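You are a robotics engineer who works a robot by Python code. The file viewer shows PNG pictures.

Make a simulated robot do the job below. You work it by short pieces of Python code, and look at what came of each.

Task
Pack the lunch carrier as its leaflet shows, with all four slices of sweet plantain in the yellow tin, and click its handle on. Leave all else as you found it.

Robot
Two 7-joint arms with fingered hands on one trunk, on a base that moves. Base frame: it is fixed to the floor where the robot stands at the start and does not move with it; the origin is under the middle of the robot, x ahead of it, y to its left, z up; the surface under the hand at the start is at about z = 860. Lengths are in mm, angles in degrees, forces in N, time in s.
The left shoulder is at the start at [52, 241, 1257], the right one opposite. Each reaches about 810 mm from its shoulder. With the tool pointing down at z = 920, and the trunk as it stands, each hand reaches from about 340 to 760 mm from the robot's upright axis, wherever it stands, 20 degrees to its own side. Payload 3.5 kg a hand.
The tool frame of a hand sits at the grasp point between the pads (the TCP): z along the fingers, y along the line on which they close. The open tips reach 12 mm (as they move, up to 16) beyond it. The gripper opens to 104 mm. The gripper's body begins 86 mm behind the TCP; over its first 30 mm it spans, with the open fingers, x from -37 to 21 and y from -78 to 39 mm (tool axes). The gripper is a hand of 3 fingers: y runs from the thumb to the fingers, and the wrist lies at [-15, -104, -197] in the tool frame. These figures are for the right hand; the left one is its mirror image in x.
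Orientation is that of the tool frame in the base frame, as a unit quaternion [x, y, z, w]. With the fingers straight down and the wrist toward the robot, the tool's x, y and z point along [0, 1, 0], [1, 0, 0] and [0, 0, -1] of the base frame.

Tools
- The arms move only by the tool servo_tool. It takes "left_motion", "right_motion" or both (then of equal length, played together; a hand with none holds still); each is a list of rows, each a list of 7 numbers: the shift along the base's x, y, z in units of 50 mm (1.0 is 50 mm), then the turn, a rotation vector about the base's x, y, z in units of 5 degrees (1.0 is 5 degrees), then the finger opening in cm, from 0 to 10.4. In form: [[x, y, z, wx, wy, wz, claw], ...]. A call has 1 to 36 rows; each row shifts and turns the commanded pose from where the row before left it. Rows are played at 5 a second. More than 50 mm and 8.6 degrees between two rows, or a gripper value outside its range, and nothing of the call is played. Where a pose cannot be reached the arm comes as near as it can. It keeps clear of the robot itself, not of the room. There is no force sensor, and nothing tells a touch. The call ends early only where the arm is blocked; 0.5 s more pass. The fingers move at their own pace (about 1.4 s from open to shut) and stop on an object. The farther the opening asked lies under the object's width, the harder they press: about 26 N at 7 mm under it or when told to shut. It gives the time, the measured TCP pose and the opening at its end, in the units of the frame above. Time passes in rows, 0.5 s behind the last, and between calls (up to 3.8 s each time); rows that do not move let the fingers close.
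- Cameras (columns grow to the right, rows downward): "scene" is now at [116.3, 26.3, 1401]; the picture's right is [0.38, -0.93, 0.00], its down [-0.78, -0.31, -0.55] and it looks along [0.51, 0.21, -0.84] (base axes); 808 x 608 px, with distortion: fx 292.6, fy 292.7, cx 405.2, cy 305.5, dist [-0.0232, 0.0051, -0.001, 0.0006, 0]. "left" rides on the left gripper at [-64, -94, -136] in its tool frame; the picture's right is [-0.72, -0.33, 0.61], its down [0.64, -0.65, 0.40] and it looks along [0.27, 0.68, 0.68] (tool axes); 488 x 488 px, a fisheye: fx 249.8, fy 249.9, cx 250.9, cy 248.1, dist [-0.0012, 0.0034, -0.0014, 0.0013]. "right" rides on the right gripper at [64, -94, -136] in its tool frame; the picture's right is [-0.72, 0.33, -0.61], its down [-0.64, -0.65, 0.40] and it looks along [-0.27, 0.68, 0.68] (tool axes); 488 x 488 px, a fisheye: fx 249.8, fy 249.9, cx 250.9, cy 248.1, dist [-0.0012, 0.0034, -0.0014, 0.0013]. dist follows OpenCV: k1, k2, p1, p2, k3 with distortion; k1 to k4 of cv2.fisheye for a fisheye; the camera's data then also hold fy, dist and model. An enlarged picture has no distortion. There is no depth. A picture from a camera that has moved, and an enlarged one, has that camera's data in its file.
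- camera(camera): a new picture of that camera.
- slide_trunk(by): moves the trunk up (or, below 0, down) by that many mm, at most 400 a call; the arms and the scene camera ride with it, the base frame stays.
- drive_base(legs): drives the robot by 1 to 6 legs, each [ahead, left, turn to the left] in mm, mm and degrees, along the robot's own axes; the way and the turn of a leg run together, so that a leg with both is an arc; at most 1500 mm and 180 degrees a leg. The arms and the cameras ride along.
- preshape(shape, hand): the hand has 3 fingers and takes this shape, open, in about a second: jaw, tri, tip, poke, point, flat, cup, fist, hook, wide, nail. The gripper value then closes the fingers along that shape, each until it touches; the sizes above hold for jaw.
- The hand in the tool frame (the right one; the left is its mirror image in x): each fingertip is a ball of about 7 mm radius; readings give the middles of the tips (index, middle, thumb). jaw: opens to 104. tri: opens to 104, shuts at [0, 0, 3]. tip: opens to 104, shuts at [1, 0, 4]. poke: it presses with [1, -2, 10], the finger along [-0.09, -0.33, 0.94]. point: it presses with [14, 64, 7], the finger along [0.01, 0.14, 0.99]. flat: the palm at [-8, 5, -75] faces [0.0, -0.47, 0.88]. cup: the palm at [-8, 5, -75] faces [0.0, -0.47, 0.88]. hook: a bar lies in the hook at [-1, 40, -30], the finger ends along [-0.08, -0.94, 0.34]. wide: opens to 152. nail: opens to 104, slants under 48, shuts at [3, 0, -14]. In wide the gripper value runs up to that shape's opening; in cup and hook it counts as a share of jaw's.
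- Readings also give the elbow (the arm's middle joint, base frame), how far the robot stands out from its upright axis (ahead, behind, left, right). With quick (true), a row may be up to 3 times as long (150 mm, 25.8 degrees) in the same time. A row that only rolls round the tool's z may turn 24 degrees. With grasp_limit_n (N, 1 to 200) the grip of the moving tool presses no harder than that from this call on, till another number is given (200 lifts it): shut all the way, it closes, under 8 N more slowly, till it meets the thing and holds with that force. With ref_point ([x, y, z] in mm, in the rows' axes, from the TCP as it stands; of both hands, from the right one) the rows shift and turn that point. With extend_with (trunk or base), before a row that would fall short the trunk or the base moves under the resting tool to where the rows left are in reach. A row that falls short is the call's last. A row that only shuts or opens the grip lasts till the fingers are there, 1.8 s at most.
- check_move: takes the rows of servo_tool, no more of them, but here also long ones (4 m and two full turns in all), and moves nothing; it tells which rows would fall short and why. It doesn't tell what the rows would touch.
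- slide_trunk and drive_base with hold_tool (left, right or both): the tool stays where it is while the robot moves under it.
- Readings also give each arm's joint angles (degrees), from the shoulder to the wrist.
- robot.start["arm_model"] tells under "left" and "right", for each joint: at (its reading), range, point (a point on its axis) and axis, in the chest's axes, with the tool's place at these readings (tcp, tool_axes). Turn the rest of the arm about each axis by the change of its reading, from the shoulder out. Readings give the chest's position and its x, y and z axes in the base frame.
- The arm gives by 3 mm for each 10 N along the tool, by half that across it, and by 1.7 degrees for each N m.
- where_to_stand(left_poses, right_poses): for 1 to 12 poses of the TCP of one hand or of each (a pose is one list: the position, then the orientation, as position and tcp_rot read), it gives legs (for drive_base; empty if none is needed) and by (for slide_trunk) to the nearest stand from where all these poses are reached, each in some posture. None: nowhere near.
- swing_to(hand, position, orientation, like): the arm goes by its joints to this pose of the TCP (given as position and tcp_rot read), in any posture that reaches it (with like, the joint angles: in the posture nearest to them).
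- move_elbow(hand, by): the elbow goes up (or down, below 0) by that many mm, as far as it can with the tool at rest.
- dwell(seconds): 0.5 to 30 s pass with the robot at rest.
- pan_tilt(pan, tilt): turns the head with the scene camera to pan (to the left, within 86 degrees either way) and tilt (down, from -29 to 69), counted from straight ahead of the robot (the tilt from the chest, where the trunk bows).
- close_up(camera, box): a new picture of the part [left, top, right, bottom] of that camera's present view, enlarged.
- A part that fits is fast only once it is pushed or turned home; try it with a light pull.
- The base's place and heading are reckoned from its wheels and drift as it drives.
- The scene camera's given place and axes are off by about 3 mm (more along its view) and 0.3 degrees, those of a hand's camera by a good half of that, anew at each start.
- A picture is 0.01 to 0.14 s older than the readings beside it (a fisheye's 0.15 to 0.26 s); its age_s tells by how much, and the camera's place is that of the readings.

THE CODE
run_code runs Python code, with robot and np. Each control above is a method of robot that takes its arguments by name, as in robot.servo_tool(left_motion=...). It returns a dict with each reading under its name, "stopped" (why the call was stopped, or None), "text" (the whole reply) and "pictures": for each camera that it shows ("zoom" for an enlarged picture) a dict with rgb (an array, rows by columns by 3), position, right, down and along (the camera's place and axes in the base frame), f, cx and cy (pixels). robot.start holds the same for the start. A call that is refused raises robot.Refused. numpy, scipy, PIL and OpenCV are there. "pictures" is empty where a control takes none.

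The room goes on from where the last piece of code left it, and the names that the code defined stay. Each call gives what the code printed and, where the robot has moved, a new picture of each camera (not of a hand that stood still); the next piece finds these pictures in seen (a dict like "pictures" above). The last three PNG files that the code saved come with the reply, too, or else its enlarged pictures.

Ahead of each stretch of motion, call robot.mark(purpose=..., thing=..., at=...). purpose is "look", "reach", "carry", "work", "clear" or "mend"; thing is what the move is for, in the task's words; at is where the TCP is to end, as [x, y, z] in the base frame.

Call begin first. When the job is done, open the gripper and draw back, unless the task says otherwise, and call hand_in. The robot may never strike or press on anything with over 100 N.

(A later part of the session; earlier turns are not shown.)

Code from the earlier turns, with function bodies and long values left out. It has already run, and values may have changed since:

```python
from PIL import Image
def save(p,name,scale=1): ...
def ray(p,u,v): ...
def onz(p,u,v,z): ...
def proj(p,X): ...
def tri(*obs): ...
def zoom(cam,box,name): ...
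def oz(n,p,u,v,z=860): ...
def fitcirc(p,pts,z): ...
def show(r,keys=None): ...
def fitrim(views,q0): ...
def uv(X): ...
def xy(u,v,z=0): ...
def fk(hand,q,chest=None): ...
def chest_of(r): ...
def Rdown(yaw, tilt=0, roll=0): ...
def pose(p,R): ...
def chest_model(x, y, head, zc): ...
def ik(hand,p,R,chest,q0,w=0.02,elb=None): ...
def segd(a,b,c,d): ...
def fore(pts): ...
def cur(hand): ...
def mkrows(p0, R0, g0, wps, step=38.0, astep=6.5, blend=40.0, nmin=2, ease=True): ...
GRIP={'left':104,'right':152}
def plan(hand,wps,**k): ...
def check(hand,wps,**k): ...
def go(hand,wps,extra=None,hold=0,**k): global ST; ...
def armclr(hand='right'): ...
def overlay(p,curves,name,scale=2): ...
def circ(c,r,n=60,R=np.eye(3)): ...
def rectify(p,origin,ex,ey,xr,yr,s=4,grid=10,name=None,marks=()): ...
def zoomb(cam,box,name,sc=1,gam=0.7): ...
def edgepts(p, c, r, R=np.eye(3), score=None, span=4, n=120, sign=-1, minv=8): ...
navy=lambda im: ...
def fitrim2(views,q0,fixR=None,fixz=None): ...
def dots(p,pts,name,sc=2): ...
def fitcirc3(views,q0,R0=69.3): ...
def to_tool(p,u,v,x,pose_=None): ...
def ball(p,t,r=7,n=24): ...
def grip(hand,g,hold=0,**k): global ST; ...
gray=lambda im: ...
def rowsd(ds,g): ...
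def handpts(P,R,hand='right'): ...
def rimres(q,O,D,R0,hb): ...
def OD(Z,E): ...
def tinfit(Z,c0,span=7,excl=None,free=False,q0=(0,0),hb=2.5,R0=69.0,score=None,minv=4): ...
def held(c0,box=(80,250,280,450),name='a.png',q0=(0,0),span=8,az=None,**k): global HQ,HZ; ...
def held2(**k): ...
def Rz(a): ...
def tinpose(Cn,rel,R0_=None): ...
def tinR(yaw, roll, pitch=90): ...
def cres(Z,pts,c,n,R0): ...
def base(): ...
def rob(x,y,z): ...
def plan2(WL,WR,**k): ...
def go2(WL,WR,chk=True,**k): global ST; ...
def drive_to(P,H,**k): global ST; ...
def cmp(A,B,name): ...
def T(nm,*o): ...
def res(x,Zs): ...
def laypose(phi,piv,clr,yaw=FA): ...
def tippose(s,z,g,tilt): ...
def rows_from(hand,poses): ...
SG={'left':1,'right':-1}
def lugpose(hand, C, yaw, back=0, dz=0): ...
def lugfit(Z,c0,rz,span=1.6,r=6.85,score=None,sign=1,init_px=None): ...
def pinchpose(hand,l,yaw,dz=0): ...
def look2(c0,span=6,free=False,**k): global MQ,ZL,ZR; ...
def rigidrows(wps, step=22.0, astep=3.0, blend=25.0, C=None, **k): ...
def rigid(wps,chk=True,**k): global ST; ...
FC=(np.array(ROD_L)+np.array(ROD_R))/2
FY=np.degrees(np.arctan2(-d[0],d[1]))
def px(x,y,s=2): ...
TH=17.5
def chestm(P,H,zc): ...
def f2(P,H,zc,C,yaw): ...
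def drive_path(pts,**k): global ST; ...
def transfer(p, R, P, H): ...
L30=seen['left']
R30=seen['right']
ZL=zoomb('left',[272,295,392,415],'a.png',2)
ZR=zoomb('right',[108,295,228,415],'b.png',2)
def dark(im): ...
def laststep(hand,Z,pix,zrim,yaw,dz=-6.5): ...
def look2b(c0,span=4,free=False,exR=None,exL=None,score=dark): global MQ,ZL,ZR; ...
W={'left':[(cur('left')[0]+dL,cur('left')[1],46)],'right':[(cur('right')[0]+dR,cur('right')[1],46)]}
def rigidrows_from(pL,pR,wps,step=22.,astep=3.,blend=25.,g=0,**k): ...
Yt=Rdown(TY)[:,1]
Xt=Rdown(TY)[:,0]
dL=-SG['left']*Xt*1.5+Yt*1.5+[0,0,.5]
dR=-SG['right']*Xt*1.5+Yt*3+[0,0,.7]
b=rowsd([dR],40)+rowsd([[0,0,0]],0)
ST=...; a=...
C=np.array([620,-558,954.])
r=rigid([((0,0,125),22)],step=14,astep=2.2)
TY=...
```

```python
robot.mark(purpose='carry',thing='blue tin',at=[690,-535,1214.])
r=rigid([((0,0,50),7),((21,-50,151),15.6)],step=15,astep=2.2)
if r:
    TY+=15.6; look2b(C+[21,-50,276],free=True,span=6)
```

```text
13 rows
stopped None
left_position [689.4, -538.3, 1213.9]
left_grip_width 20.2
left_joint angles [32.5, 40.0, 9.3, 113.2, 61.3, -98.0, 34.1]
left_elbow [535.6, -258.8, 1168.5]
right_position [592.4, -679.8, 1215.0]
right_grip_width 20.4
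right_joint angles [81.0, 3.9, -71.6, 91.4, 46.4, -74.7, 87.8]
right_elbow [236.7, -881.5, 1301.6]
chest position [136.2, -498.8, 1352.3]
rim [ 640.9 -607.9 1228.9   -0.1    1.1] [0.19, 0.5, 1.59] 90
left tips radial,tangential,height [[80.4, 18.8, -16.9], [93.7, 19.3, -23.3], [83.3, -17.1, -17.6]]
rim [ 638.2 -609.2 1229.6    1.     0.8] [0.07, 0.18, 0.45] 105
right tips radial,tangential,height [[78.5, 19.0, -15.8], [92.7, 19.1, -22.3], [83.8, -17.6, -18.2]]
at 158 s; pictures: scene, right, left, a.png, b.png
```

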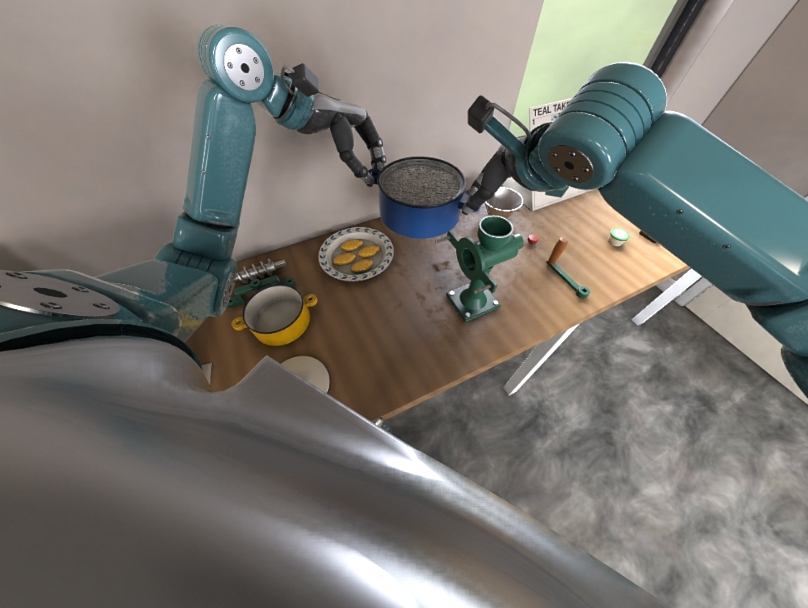

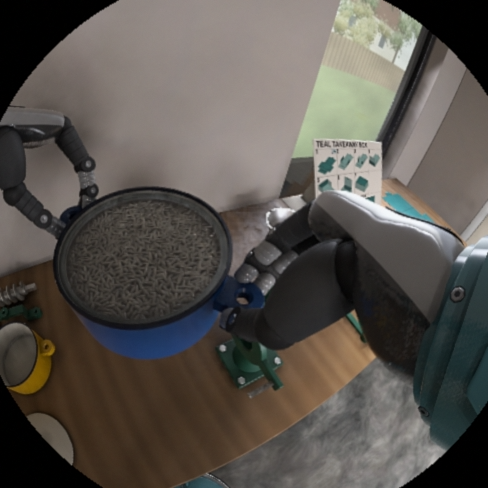

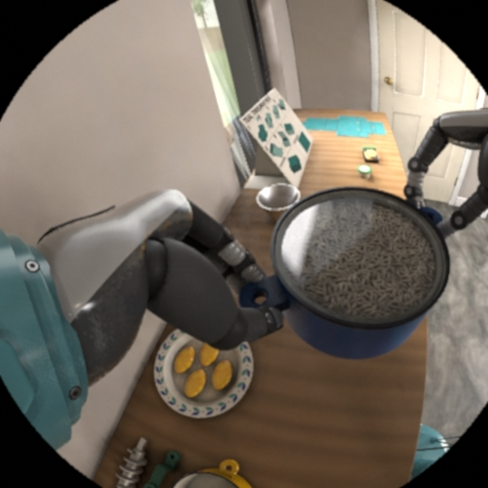

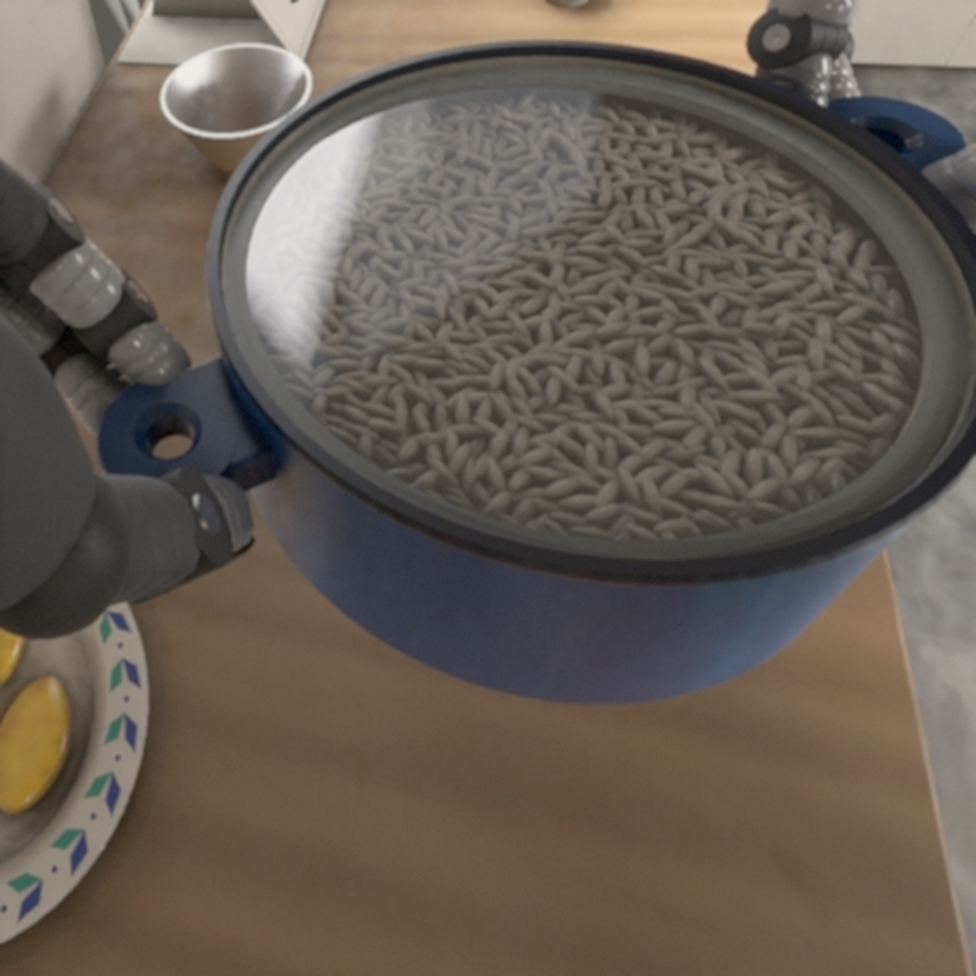

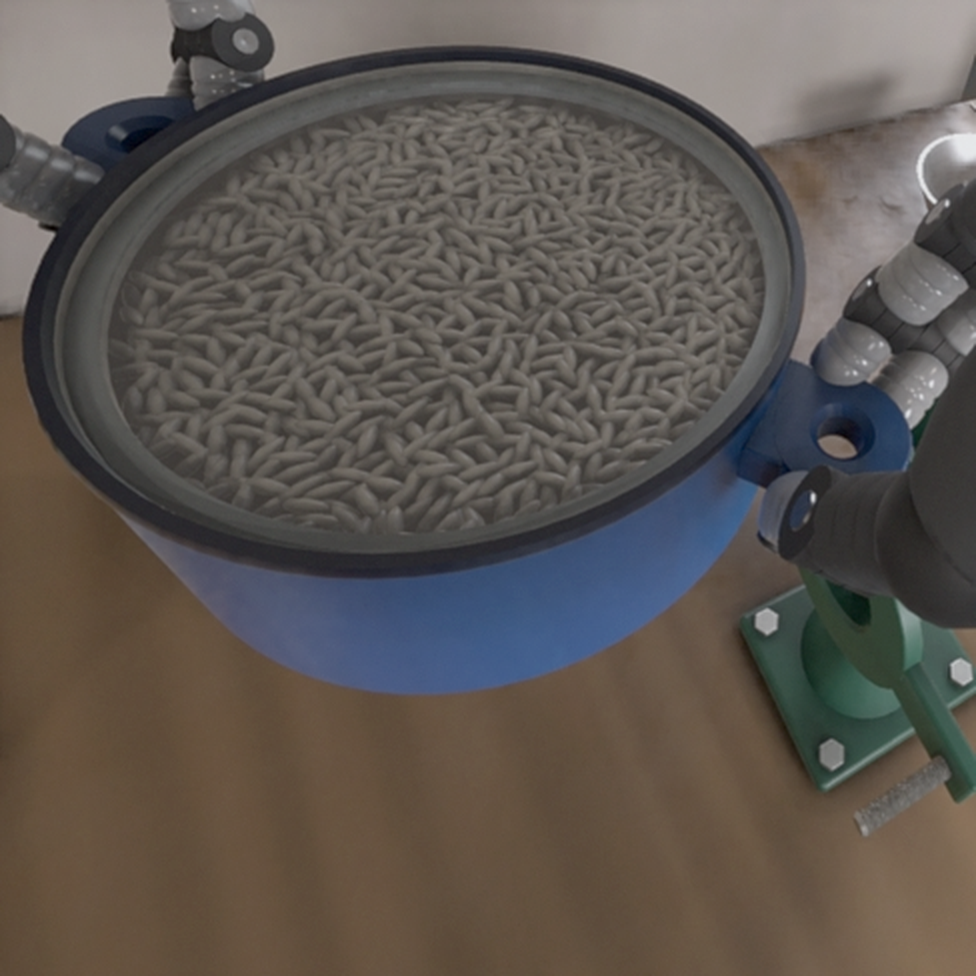

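```python
b,h=base(); Cn=np.array([639.5,-608.5,0]); rel=Rz(-h)@(Cn-b); print(rel,TY-h)
HF=FY-(TY-h); PF=np.array([FC[0]-3,FC[1]+2,0])-Rz(HF)@rel; print(uv(PF),HF-TH)
robot.mark(purpose='carry',thing='blue tin',at=[245,596,1214.])
relyaw=TY-h
drive_path([(xy(-130,-500),h+25),(PF,HF)])
TY=base()[1]+relyaw
show(ST,['position','grip','joint ang','elbow'])
Cn=rob(*rel[:2],1229); print(Cn,TY)
look2b(Cn,free=True,span=6)
```

```text
[479.  227.9   0. ] 5.0
[-64.2 188.3   0. ] -0.6412756329850886
legs [[-75.0, -68.3, 25.0], [-126.5, 688.1, 30.5]] stopped None base table [-51.1 186.8] heading table -0.3999999999999986 t 163.2
stopped None
left_position [249.3, 606.4, 1214.8]
left_grip_width 18.3
left_joint angles [32.5, 39.9, 9.3, 113.3, 61.0, -98.0, 34.6]
left_elbow [-69.7, 631.4, 1167.5]
right_position [312.8, 445.7, 1214.9]
right_grip_width 20.3
right_joint angles [81.1, 3.9, -71.5, 91.5, 46.3, -74.8, 87.9]
right_elbow [281.1, 36.8, 1302.4]
chest position [-92.0, 165.9, 1351.8]
[ 285.9  521.5 1229. ] 22.1
rim [ 291.   523.6 1227.4    1.1    3.4] [0.32, 1.19, 2.15] 84
left tips radial,tangential,height [[83.5, 9.0, -12.4], [101.9, 9.6, -21.8], [92.6, -25.4, -15.1]]
rim [ 281.3  524.  1227.6   -2.4   -1.4] [0.23, 1.02, 1.88] 91
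right tips radial,tangential,height [[79.7, 16.3, -14.6], [93.0, 17.9, -20.3], [84.2, -18.8, -16.3]]
at 163 s; pictures: scene, right, left, a.png, b.png
```

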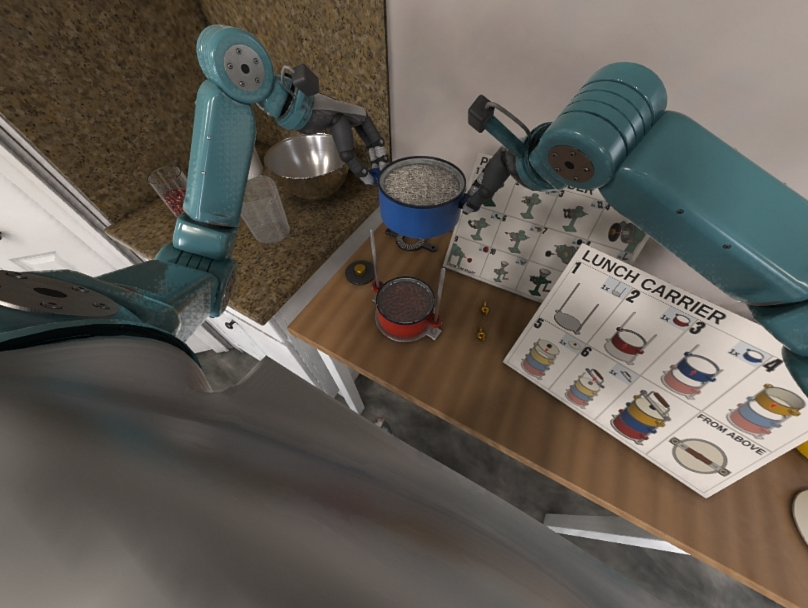

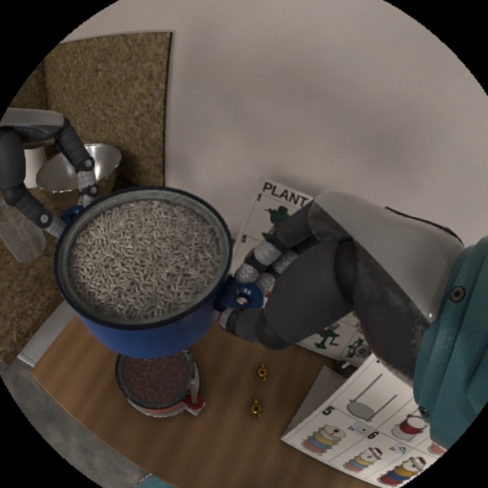

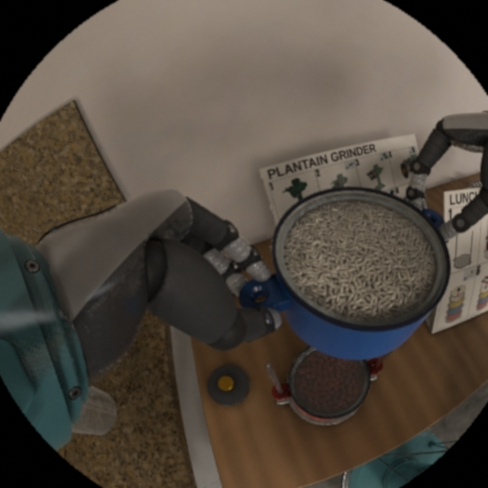

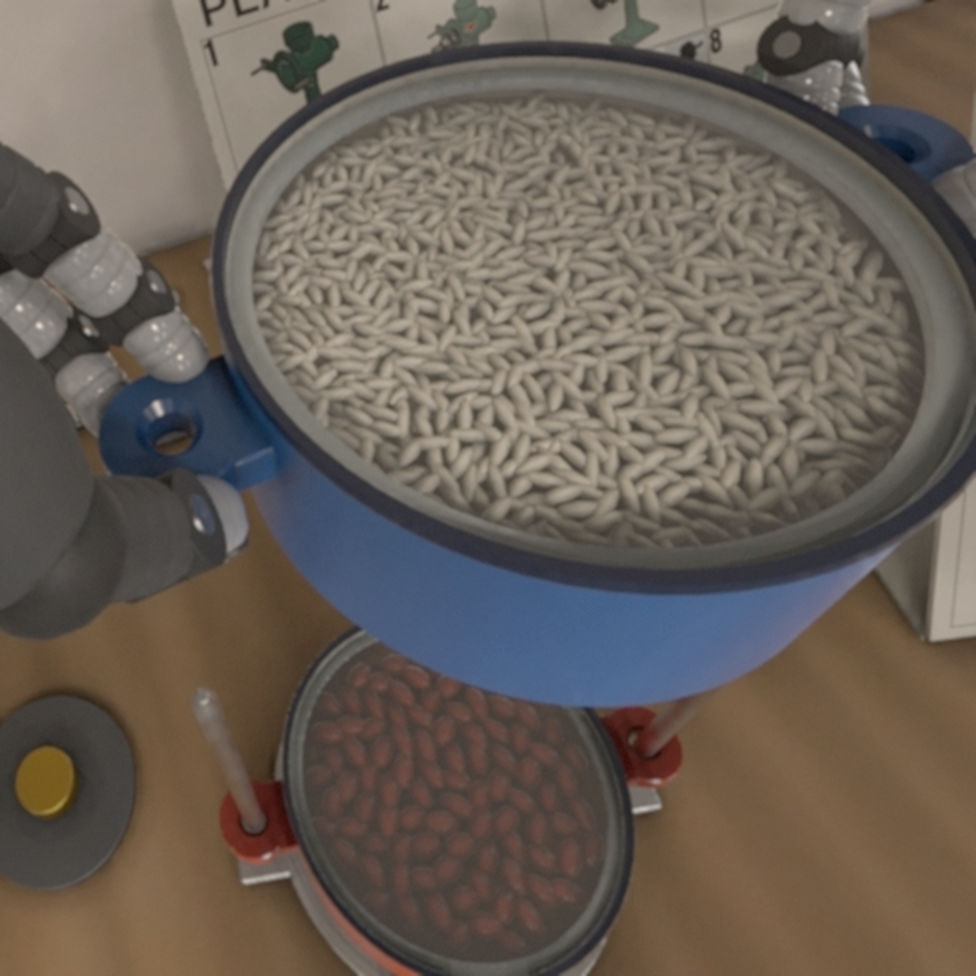

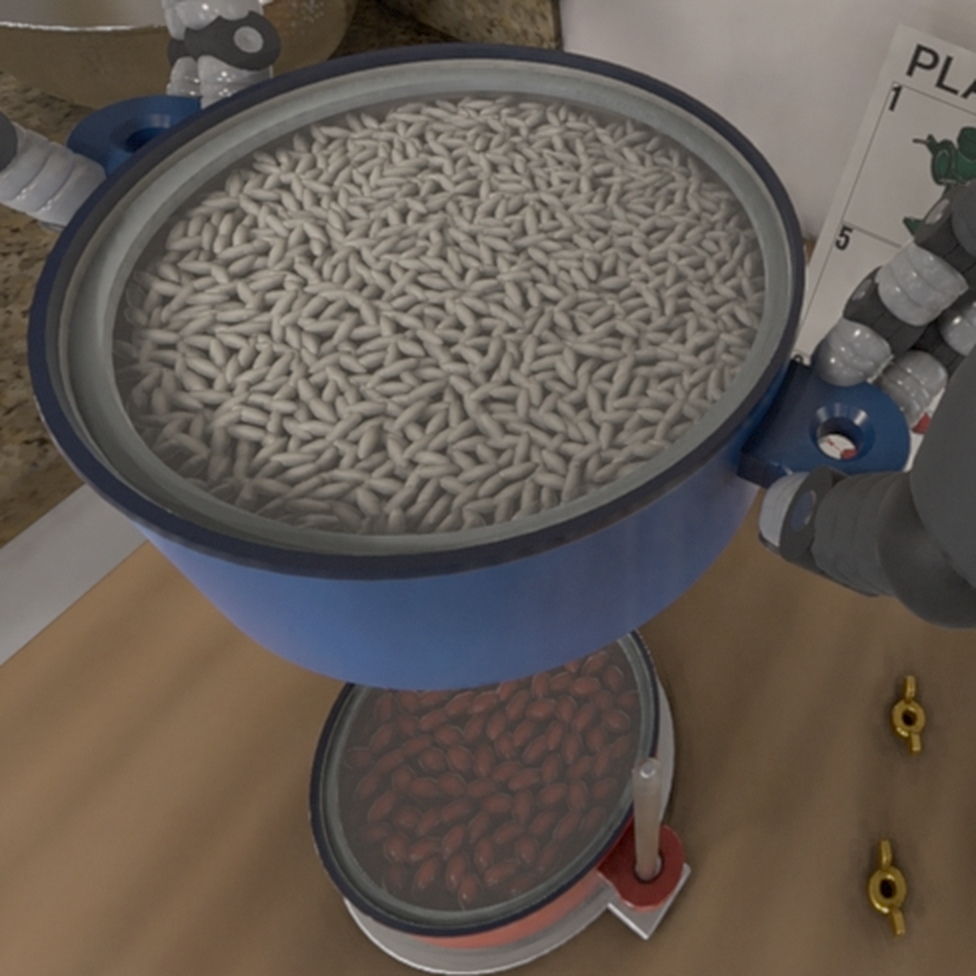

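```python
def lugs_now(pl,pr):
    return onz(ZL,*px(*pl),cur('left')[0][2]+3),onz(ZR,*px(*pr),cur('right')[0][2]+3)
lL,lR=lugs_now((170,428),(842,432))
tL,tR=onz(ZL,*px(203,697),1101),onz(ZR,*px(648,768),1101)
print('lugs',lL,lR,np.linalg.norm(lL-lR)); print('tips',tL,tR,np.linalg.norm(tL-tR))
print('at red lug',onz(ZL,*px(254,821),922),onz(ZR,*px(648,866),922))
ZS=zoomb('scene',[340,135,500,345],'c.png',1.5)
def yawof(l,r): d=l-r; return np.degrees(np.arctan2(-d[0],d[1]))
print('need',tL-lL,tR-lR,yawof(tL,tR),yawof(lL,lR))
```

```text
lugs [ 249.1  605.7 1217.8] [ 312.7  445.  1217.9] 172.9116075486851
tips [ 231.1  614.2 1101. ] [ 262.4  443.6 1101. ] 173.4377510056885
at red lug [230.4 615.  922. ] [262.  443.1 922. ]
need [ -17.9    8.4 -116.8] [ -50.3   -1.4 -116.9] 10.395253905185863 21.583689339011837
at 163 s; pictures: c.png
```

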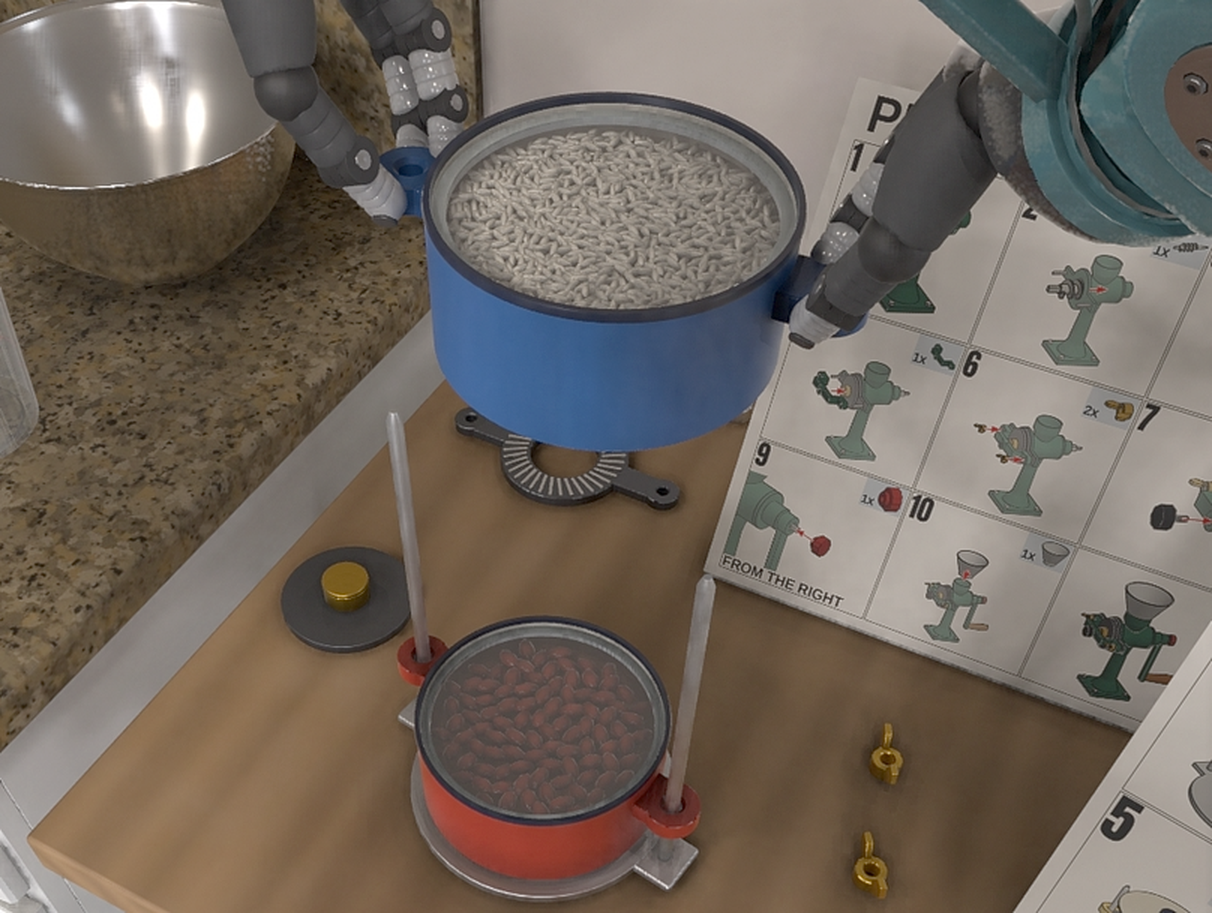

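```python
dd=(tL+tR-lL-lR)/2; dd[2]=0; dy=yawof(tL,tR)-yawof(lL,lR)
a,b=rigidrows([(dd+[0,0,-50],dy),(dd+[0,0,-232],dy)])
c=robot.check_move(left_motion=a,right_motion=b); print(c['text'])
if 'every row is in reach' in c['text']:
    robot.mark(purpose='carry',thing='blue tin',at=[231,614,1164.])
    r=rigid([(dd+[0,0,-50],dy)],step=14,astep=2.2,chk=False); TY+=dy
    ZL=zoomb('left',[225,275,355,405],'a.png',2); ZR=zoomb('right',[135,275,265,405],'b.png',2)
    ZS=zoomb('scene',[350,170,470,330],'c.png',1.2)
```

```text
every row is in reach
left fingertips at the last pose, as now bent (base frame): [[248.0, 608.0, 984.0], [246.0, 625.0, 974.0], [212.0, 609.0, 981.0]]
right fingertips at the last pose, as now bent (base frame): [[278.0, 453.0, 982.0], [282.0, 439.0, 975.0], [245.0, 441.0, 980.0]]
7 rows
stopped None
left_position [232.3, 613.1, 1164.9]
left_grip_width 18.8
left_joint angles [25.0, 39.8, 12.7, 107.7, 68.1, -94.1, 17.9]
left_elbow [-94.2, 624.7, 1150.8]
right_position [261.9, 444.3, 1164.4]
right_grip_width 20.3
right_joint angles [75.0, -0.5, -77.9, 100.1, 32.0, -86.7, 108.3]
right_elbow [264.2, 56.8, 1265.6]
chest position [-91.8, 165.9, 1351.8]
at 166 s; pictures: scene, right, left, a.png, b.png, c.png
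```

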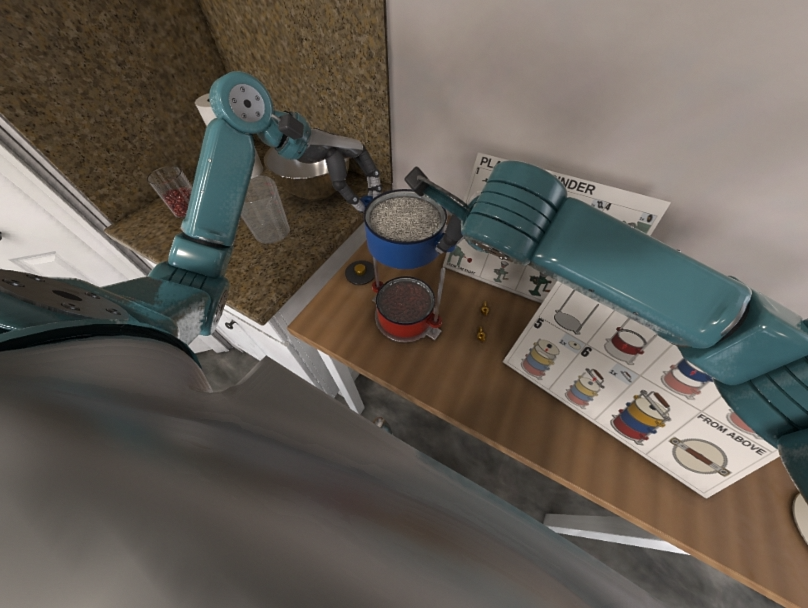

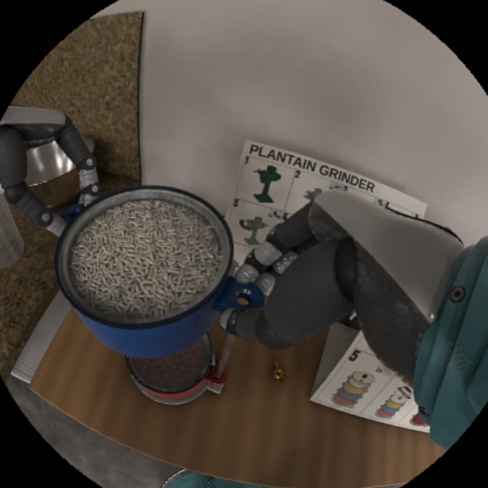

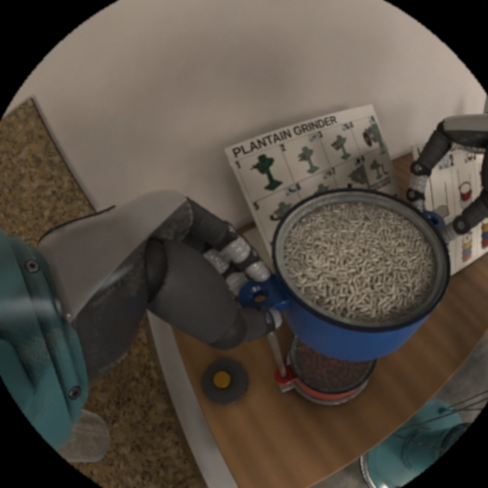

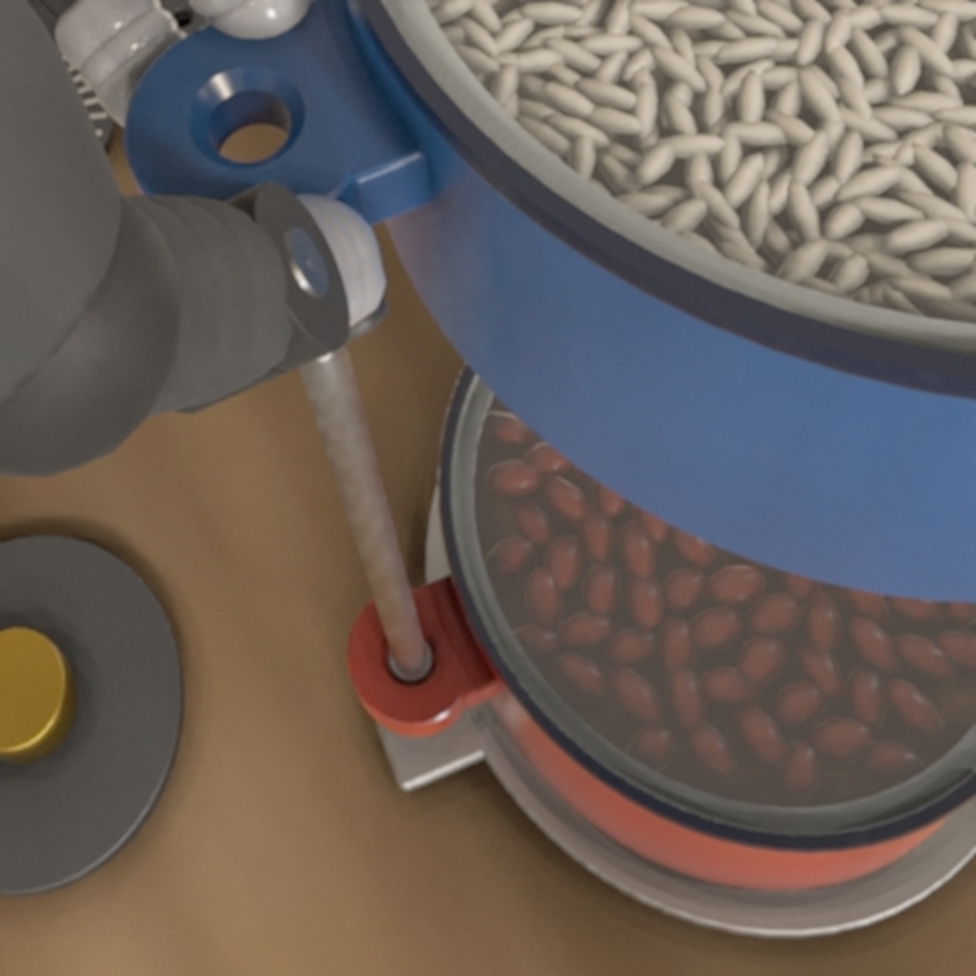

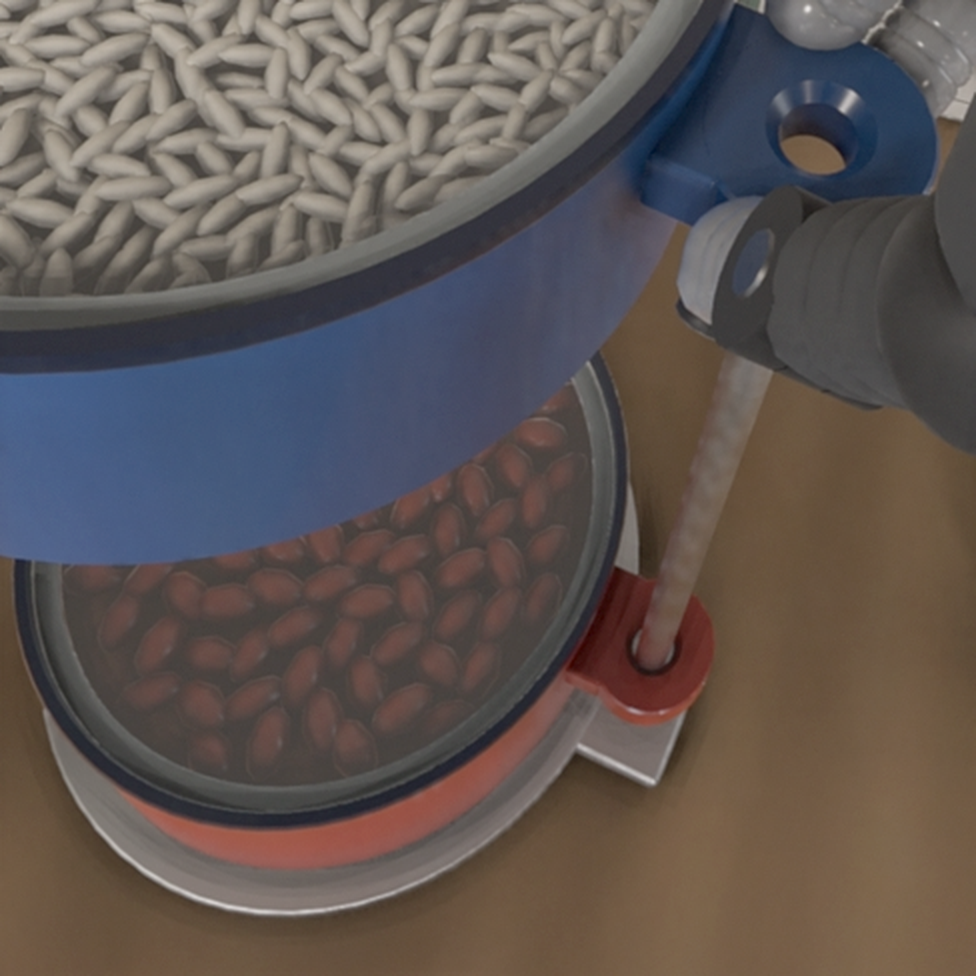

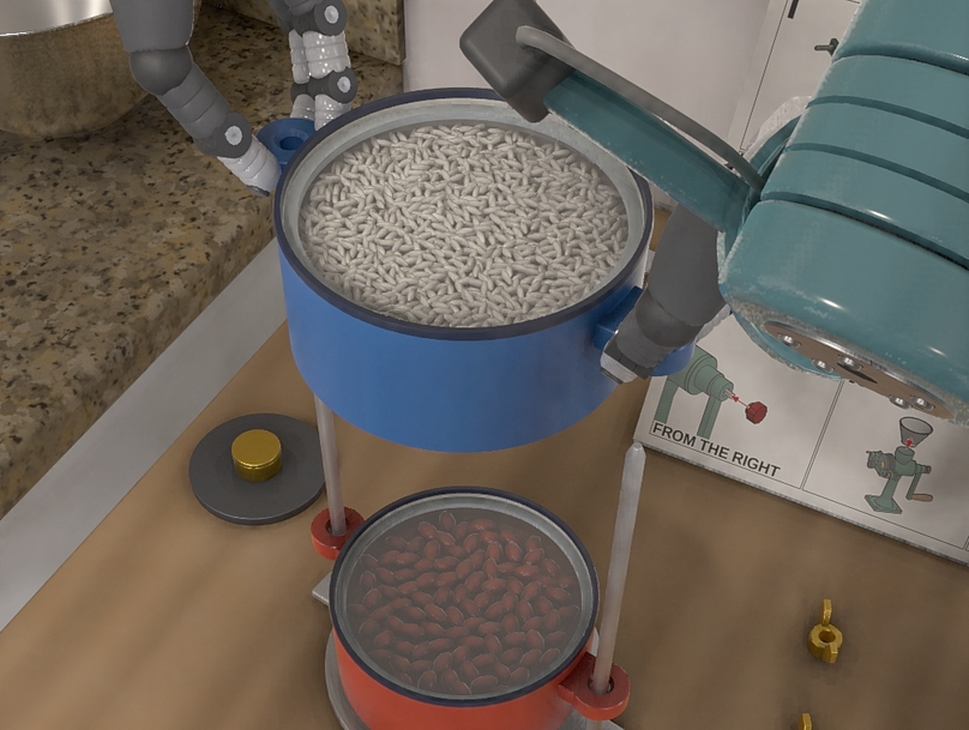

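```python
lL,lR=lugs_now((248,115),(820,126))
bL,bR=onz(ZL,*px(409,660),922),onz(ZR,*px(654,649),922)
print(lL,lR,bL,bR); print('need',bL-lL,bR-lR)
def lat(Z,p1,p2,l):
    o,d1=ray(Z,*px(*p1)); _,d2=ray(Z,*px(*p2)); n=np.cross(d1,d2); n/=np.linalg.norm(n)
    return -n*((l-o)@n), n
print(lat(ZL,(409,660),(327,365),lL),lat(ZR,(654,649),(746,365),lR))
print('tip L',onz(ZL,*px(322,350),1101),'tip R scene',onz(ZS,*px(637,444,1.2),1104), 'red lug R scene',onz(ZS,*px(600,686,1.2),925))
```

```text
[ 231.8  611.9 1167.9] [ 262.3  441.9 1167.4] [230.8 612.9 922. ] [262.6 440.8 922. ]
need [  -1.     1.  -245.9] [   0.3   -1.  -245.4]
(array([ 0.1, -1.1, -0. ]), array([ 0.1, -1. , -0. ])) (array([ 0.1, -0.4,  0. ]), array([ 0.3, -1. ,  0. ]))
tip L [ 231.3  611.5 1101. ] tip R scene [ 266.9  442.4 1104. ] red lug R scene [266.5 441.5 925. ]
at 166 s; pictures: none, as the robot has not moved
```

```python
robot.mark(purpose='carry',thing='blue tin',at=[231,613,1080.])
a=rowsd([[0,-.3,-8],[0,-.3,-14],[0,0,-14],[0,0,-11],[0,0,-7],[0,0,-5],[0,0,-5],[0,0,-6],[0,0,-8],[0,0,-6]],0)
ST=robot.servo_tool(left_motion=a,right_motion=a); show(ST,['position','grip','joint ang','elbow'])
ZL=zoomb('left',[225,265,335,375],'a.png',1.5); ZR=zoomb('right',[160,265,270,375],'b.png',1.5)
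```

```text
stopped None
left_position [231.0, 612.6, 1082.4]
left_grip_width 19.5
left_joint angles [14.7, 35.6, 13.3, 104.2, 64.6, -84.7, 8.5]
left_elbow [-121.8, 596.5, 1120.8]
right_position [260.1, 443.6, 1080.9]
right_grip_width 19.7
right_joint angles [67.4, 0.7, -85.7, 96.9, 23.0, -78.7, 111.6]
right_elbow [254.2, 48.8, 1229.7]
chest position [-91.5, 165.6, 1352.3]
at 169 s; pictures: scene, right, left, a.png, b.png
```

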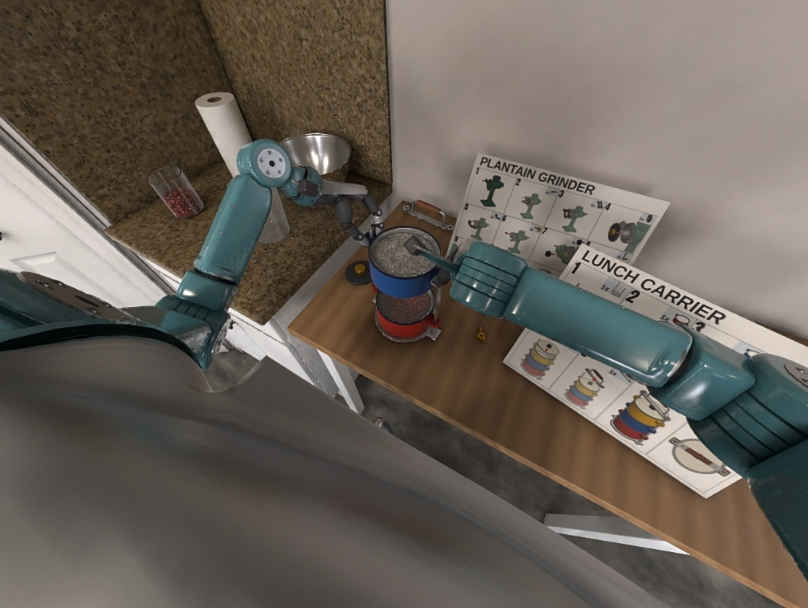

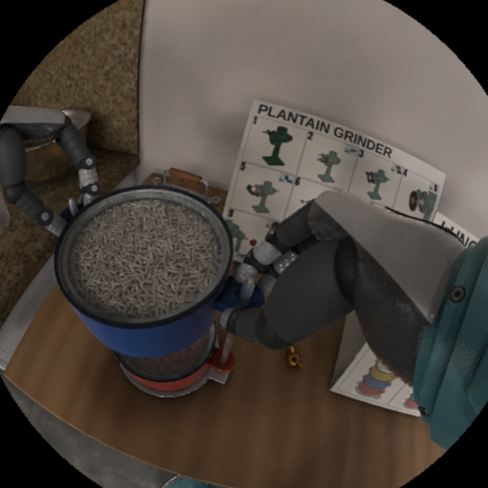

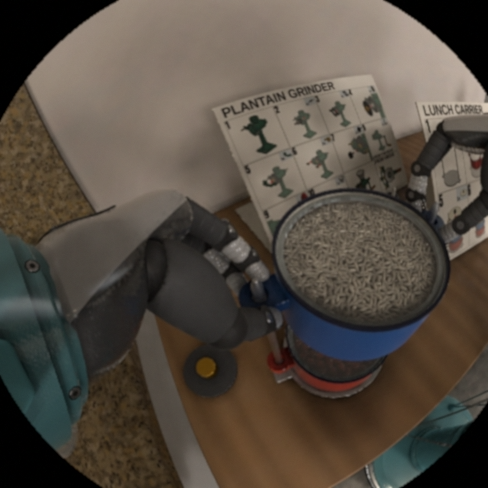

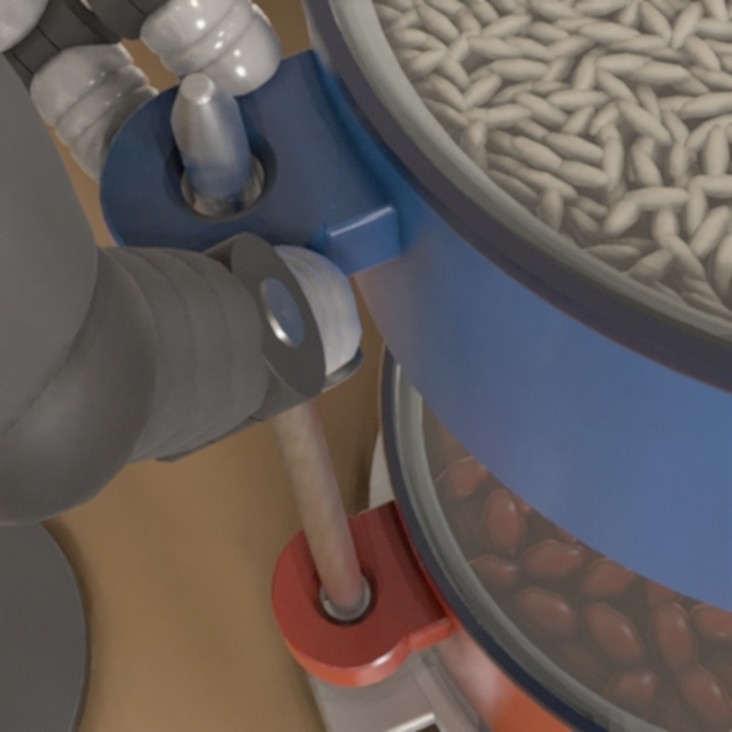

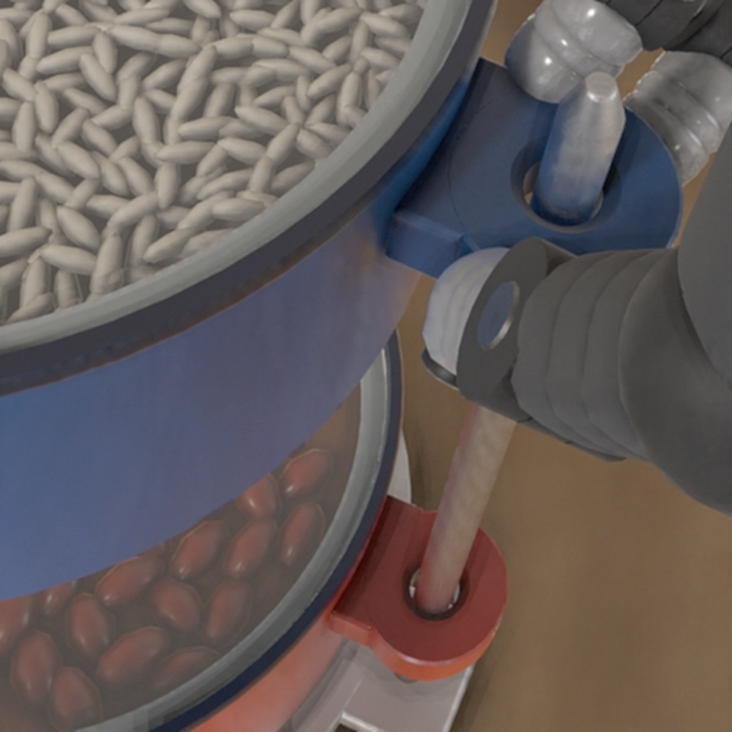

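```python
robot.mark(purpose='carry',thing='blue tin',at=[231,613,984.])
a=rowsd([[0,0,-z] for z in (7,13,15,15,15,13,9,6,3,2)],0)
ST=robot.servo_tool(left_motion=a,right_motion=a); show(ST,['position','grip','joint ang','elbow'])
look2b(np.array([246,528,998.]),free=True,span=5)
ZS=zoomb('scene',[355,235,465,350],'c.png',1.2)
```

```text
stopped None
left_position [231.4, 613.1, 983.4]
left_grip_width 19.6
left_joint angles [9.1, 29.6, 11.9, 93.9, 61.5, -74.1, -4.6]
left_elbow [-133.4, 565.1, 1098.5]
right_position [260.8, 444.6, 983.8]
right_grip_width 19.3
right_joint angles [59.2, 0.1, -92.6, 86.5, 13.6, -67.2, 115.0]
right_elbow [228.6, 42.7, 1186.8]
chest position [-91.6, 166.7, 1352.0]
rim [ 244.7  529.7 1000.9    0.6   -0.1] [0.06, 0.15, 2.25] 88
left tips radial,tangential,height [[76.1, 18.6, -17.0], [92.4, 20.5, -25.3], [82.0, -16.1, -20.1]]
rim [244.4 525.6 999.6   0.1   0.2] [0.06, 0.14, 1.96] 106
right tips radial,tangential,height [[76.3, 18.0, -16.9], [93.2, 18.4, -25.0], [83.9, -17.5, -18.5]]
at 172 s; pictures: scene, right, left, a.png, b.png, c.png
```

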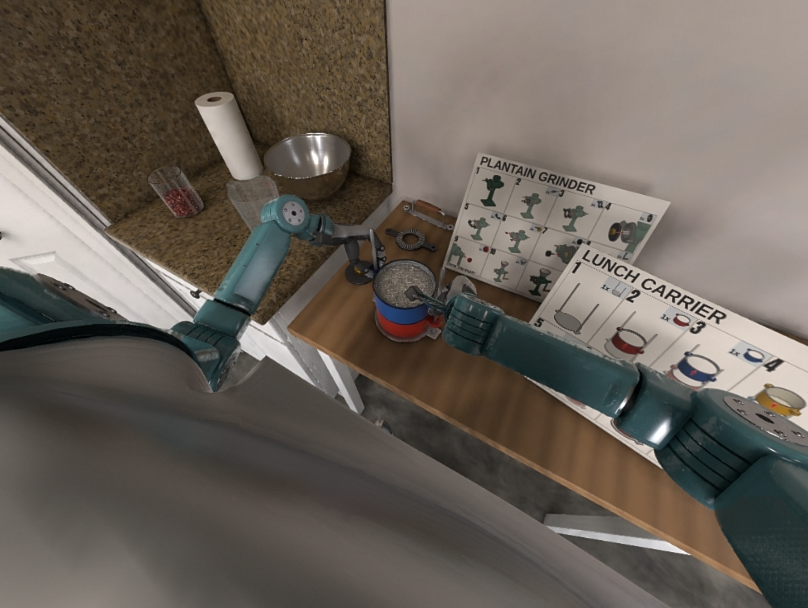

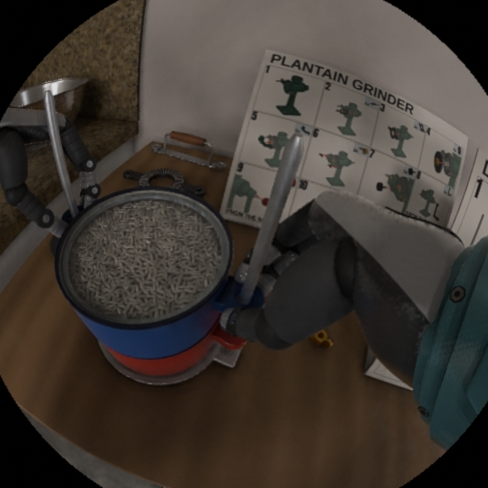

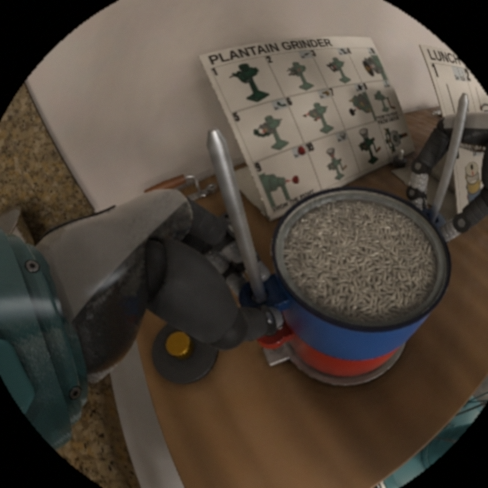

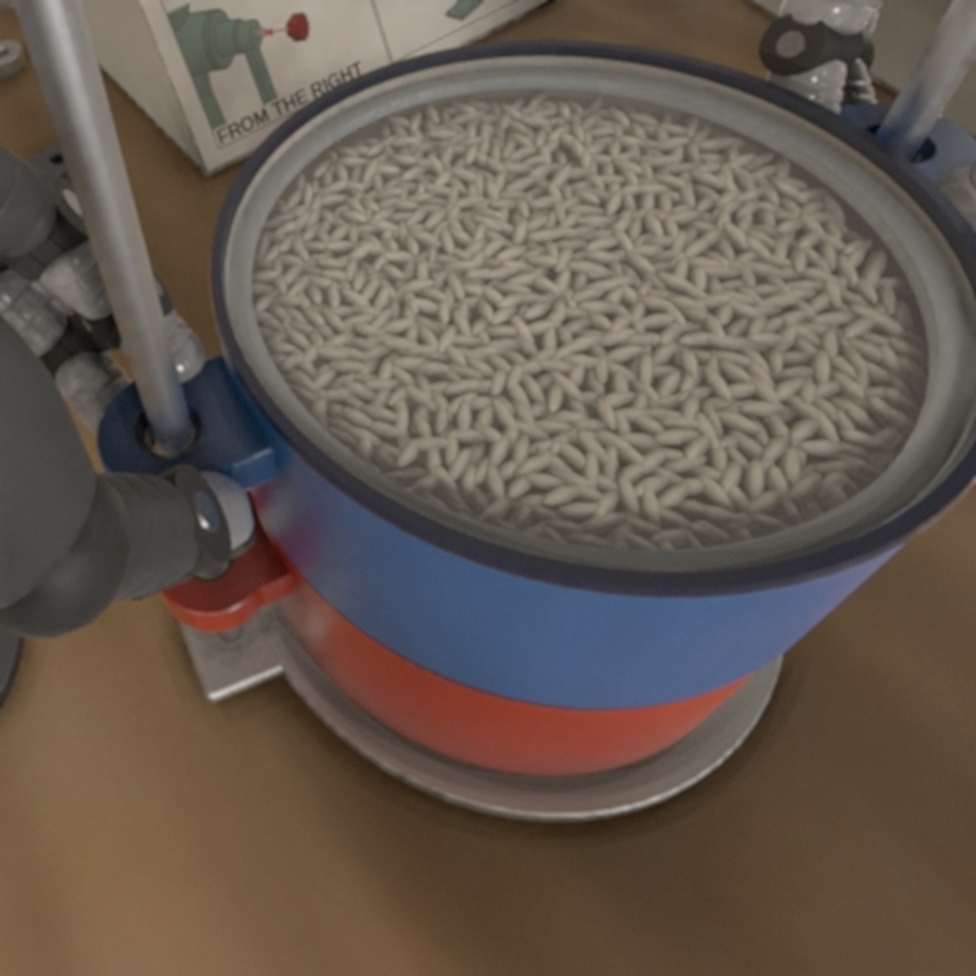

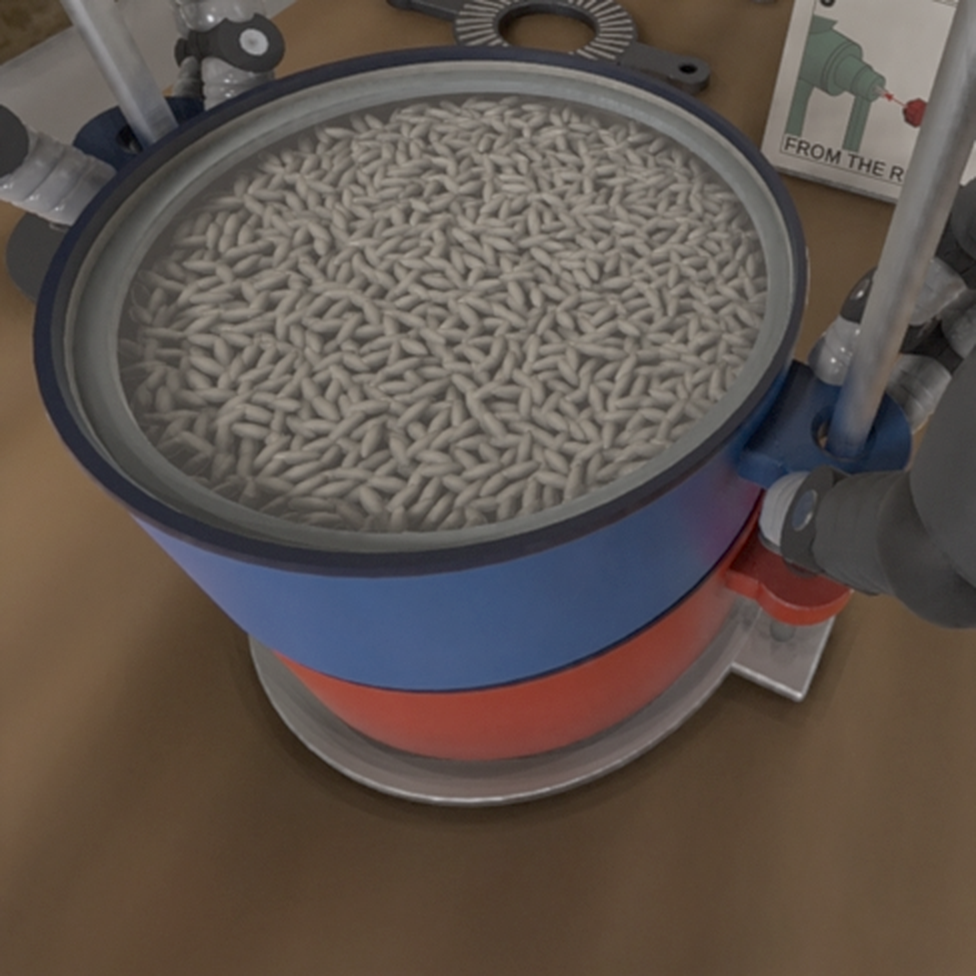

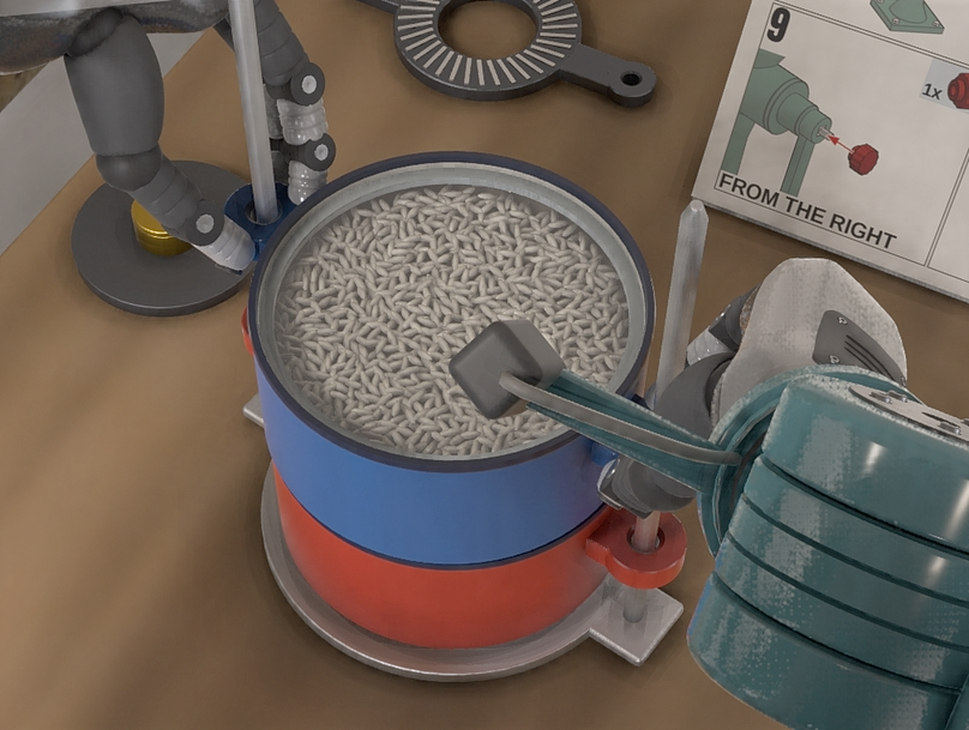

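```python
a=rowsd([[0,0,-3]],0)+rowsd([[0,0,0]],50)
ST=robot.servo_tool(left_motion=a,right_motion=a); GRIP['left']=GRIP['right']=50
show(ST,['position','grip'])
look2b(np.array([245,527,998.]),free=True,span=5)
ZS=zoomb('scene',[355,235,465,350],'c.png',1.2)
# slices from the earlier stereo pair
Image.fromarray(L30['rgb'][350:470,153:273].astype('uint8')).resize((720,720),Image.BICUBIC).save('a.png')
Image.fromarray(R30['rgb'][250:370,20:140].astype('uint8')).resize((720,720),Image.BICUBIC).save('b.png')
```

```text
stopped None
left_position [231.4, 611.5, 981.2]
left_grip_width 49.4
right_position [262.9, 444.9, 978.0]
right_grip_width 49.8
chest position [-91.7, 166.4, 1352.0]
rim [ 244.6  529.8 1000.4    0.3   -0. ] [0.08, 0.2, 0.74] 90
left tips radial,tangential,height [[76.0, 34.2, -19.4], [90.7, 34.4, -28.1], [80.9, -31.0, -21.5]]
rim [245.8 525.3 999.   -0.1   0.2] [0.07, 0.18, 2.34] 100
right tips radial,tangential,height [[74.8, 35.2, -21.2], [90.1, 33.3, -29.0], [80.8, -31.4, -24.3]]
at 174 s; pictures: scene, right, left, c.png, a.png, b.png
```

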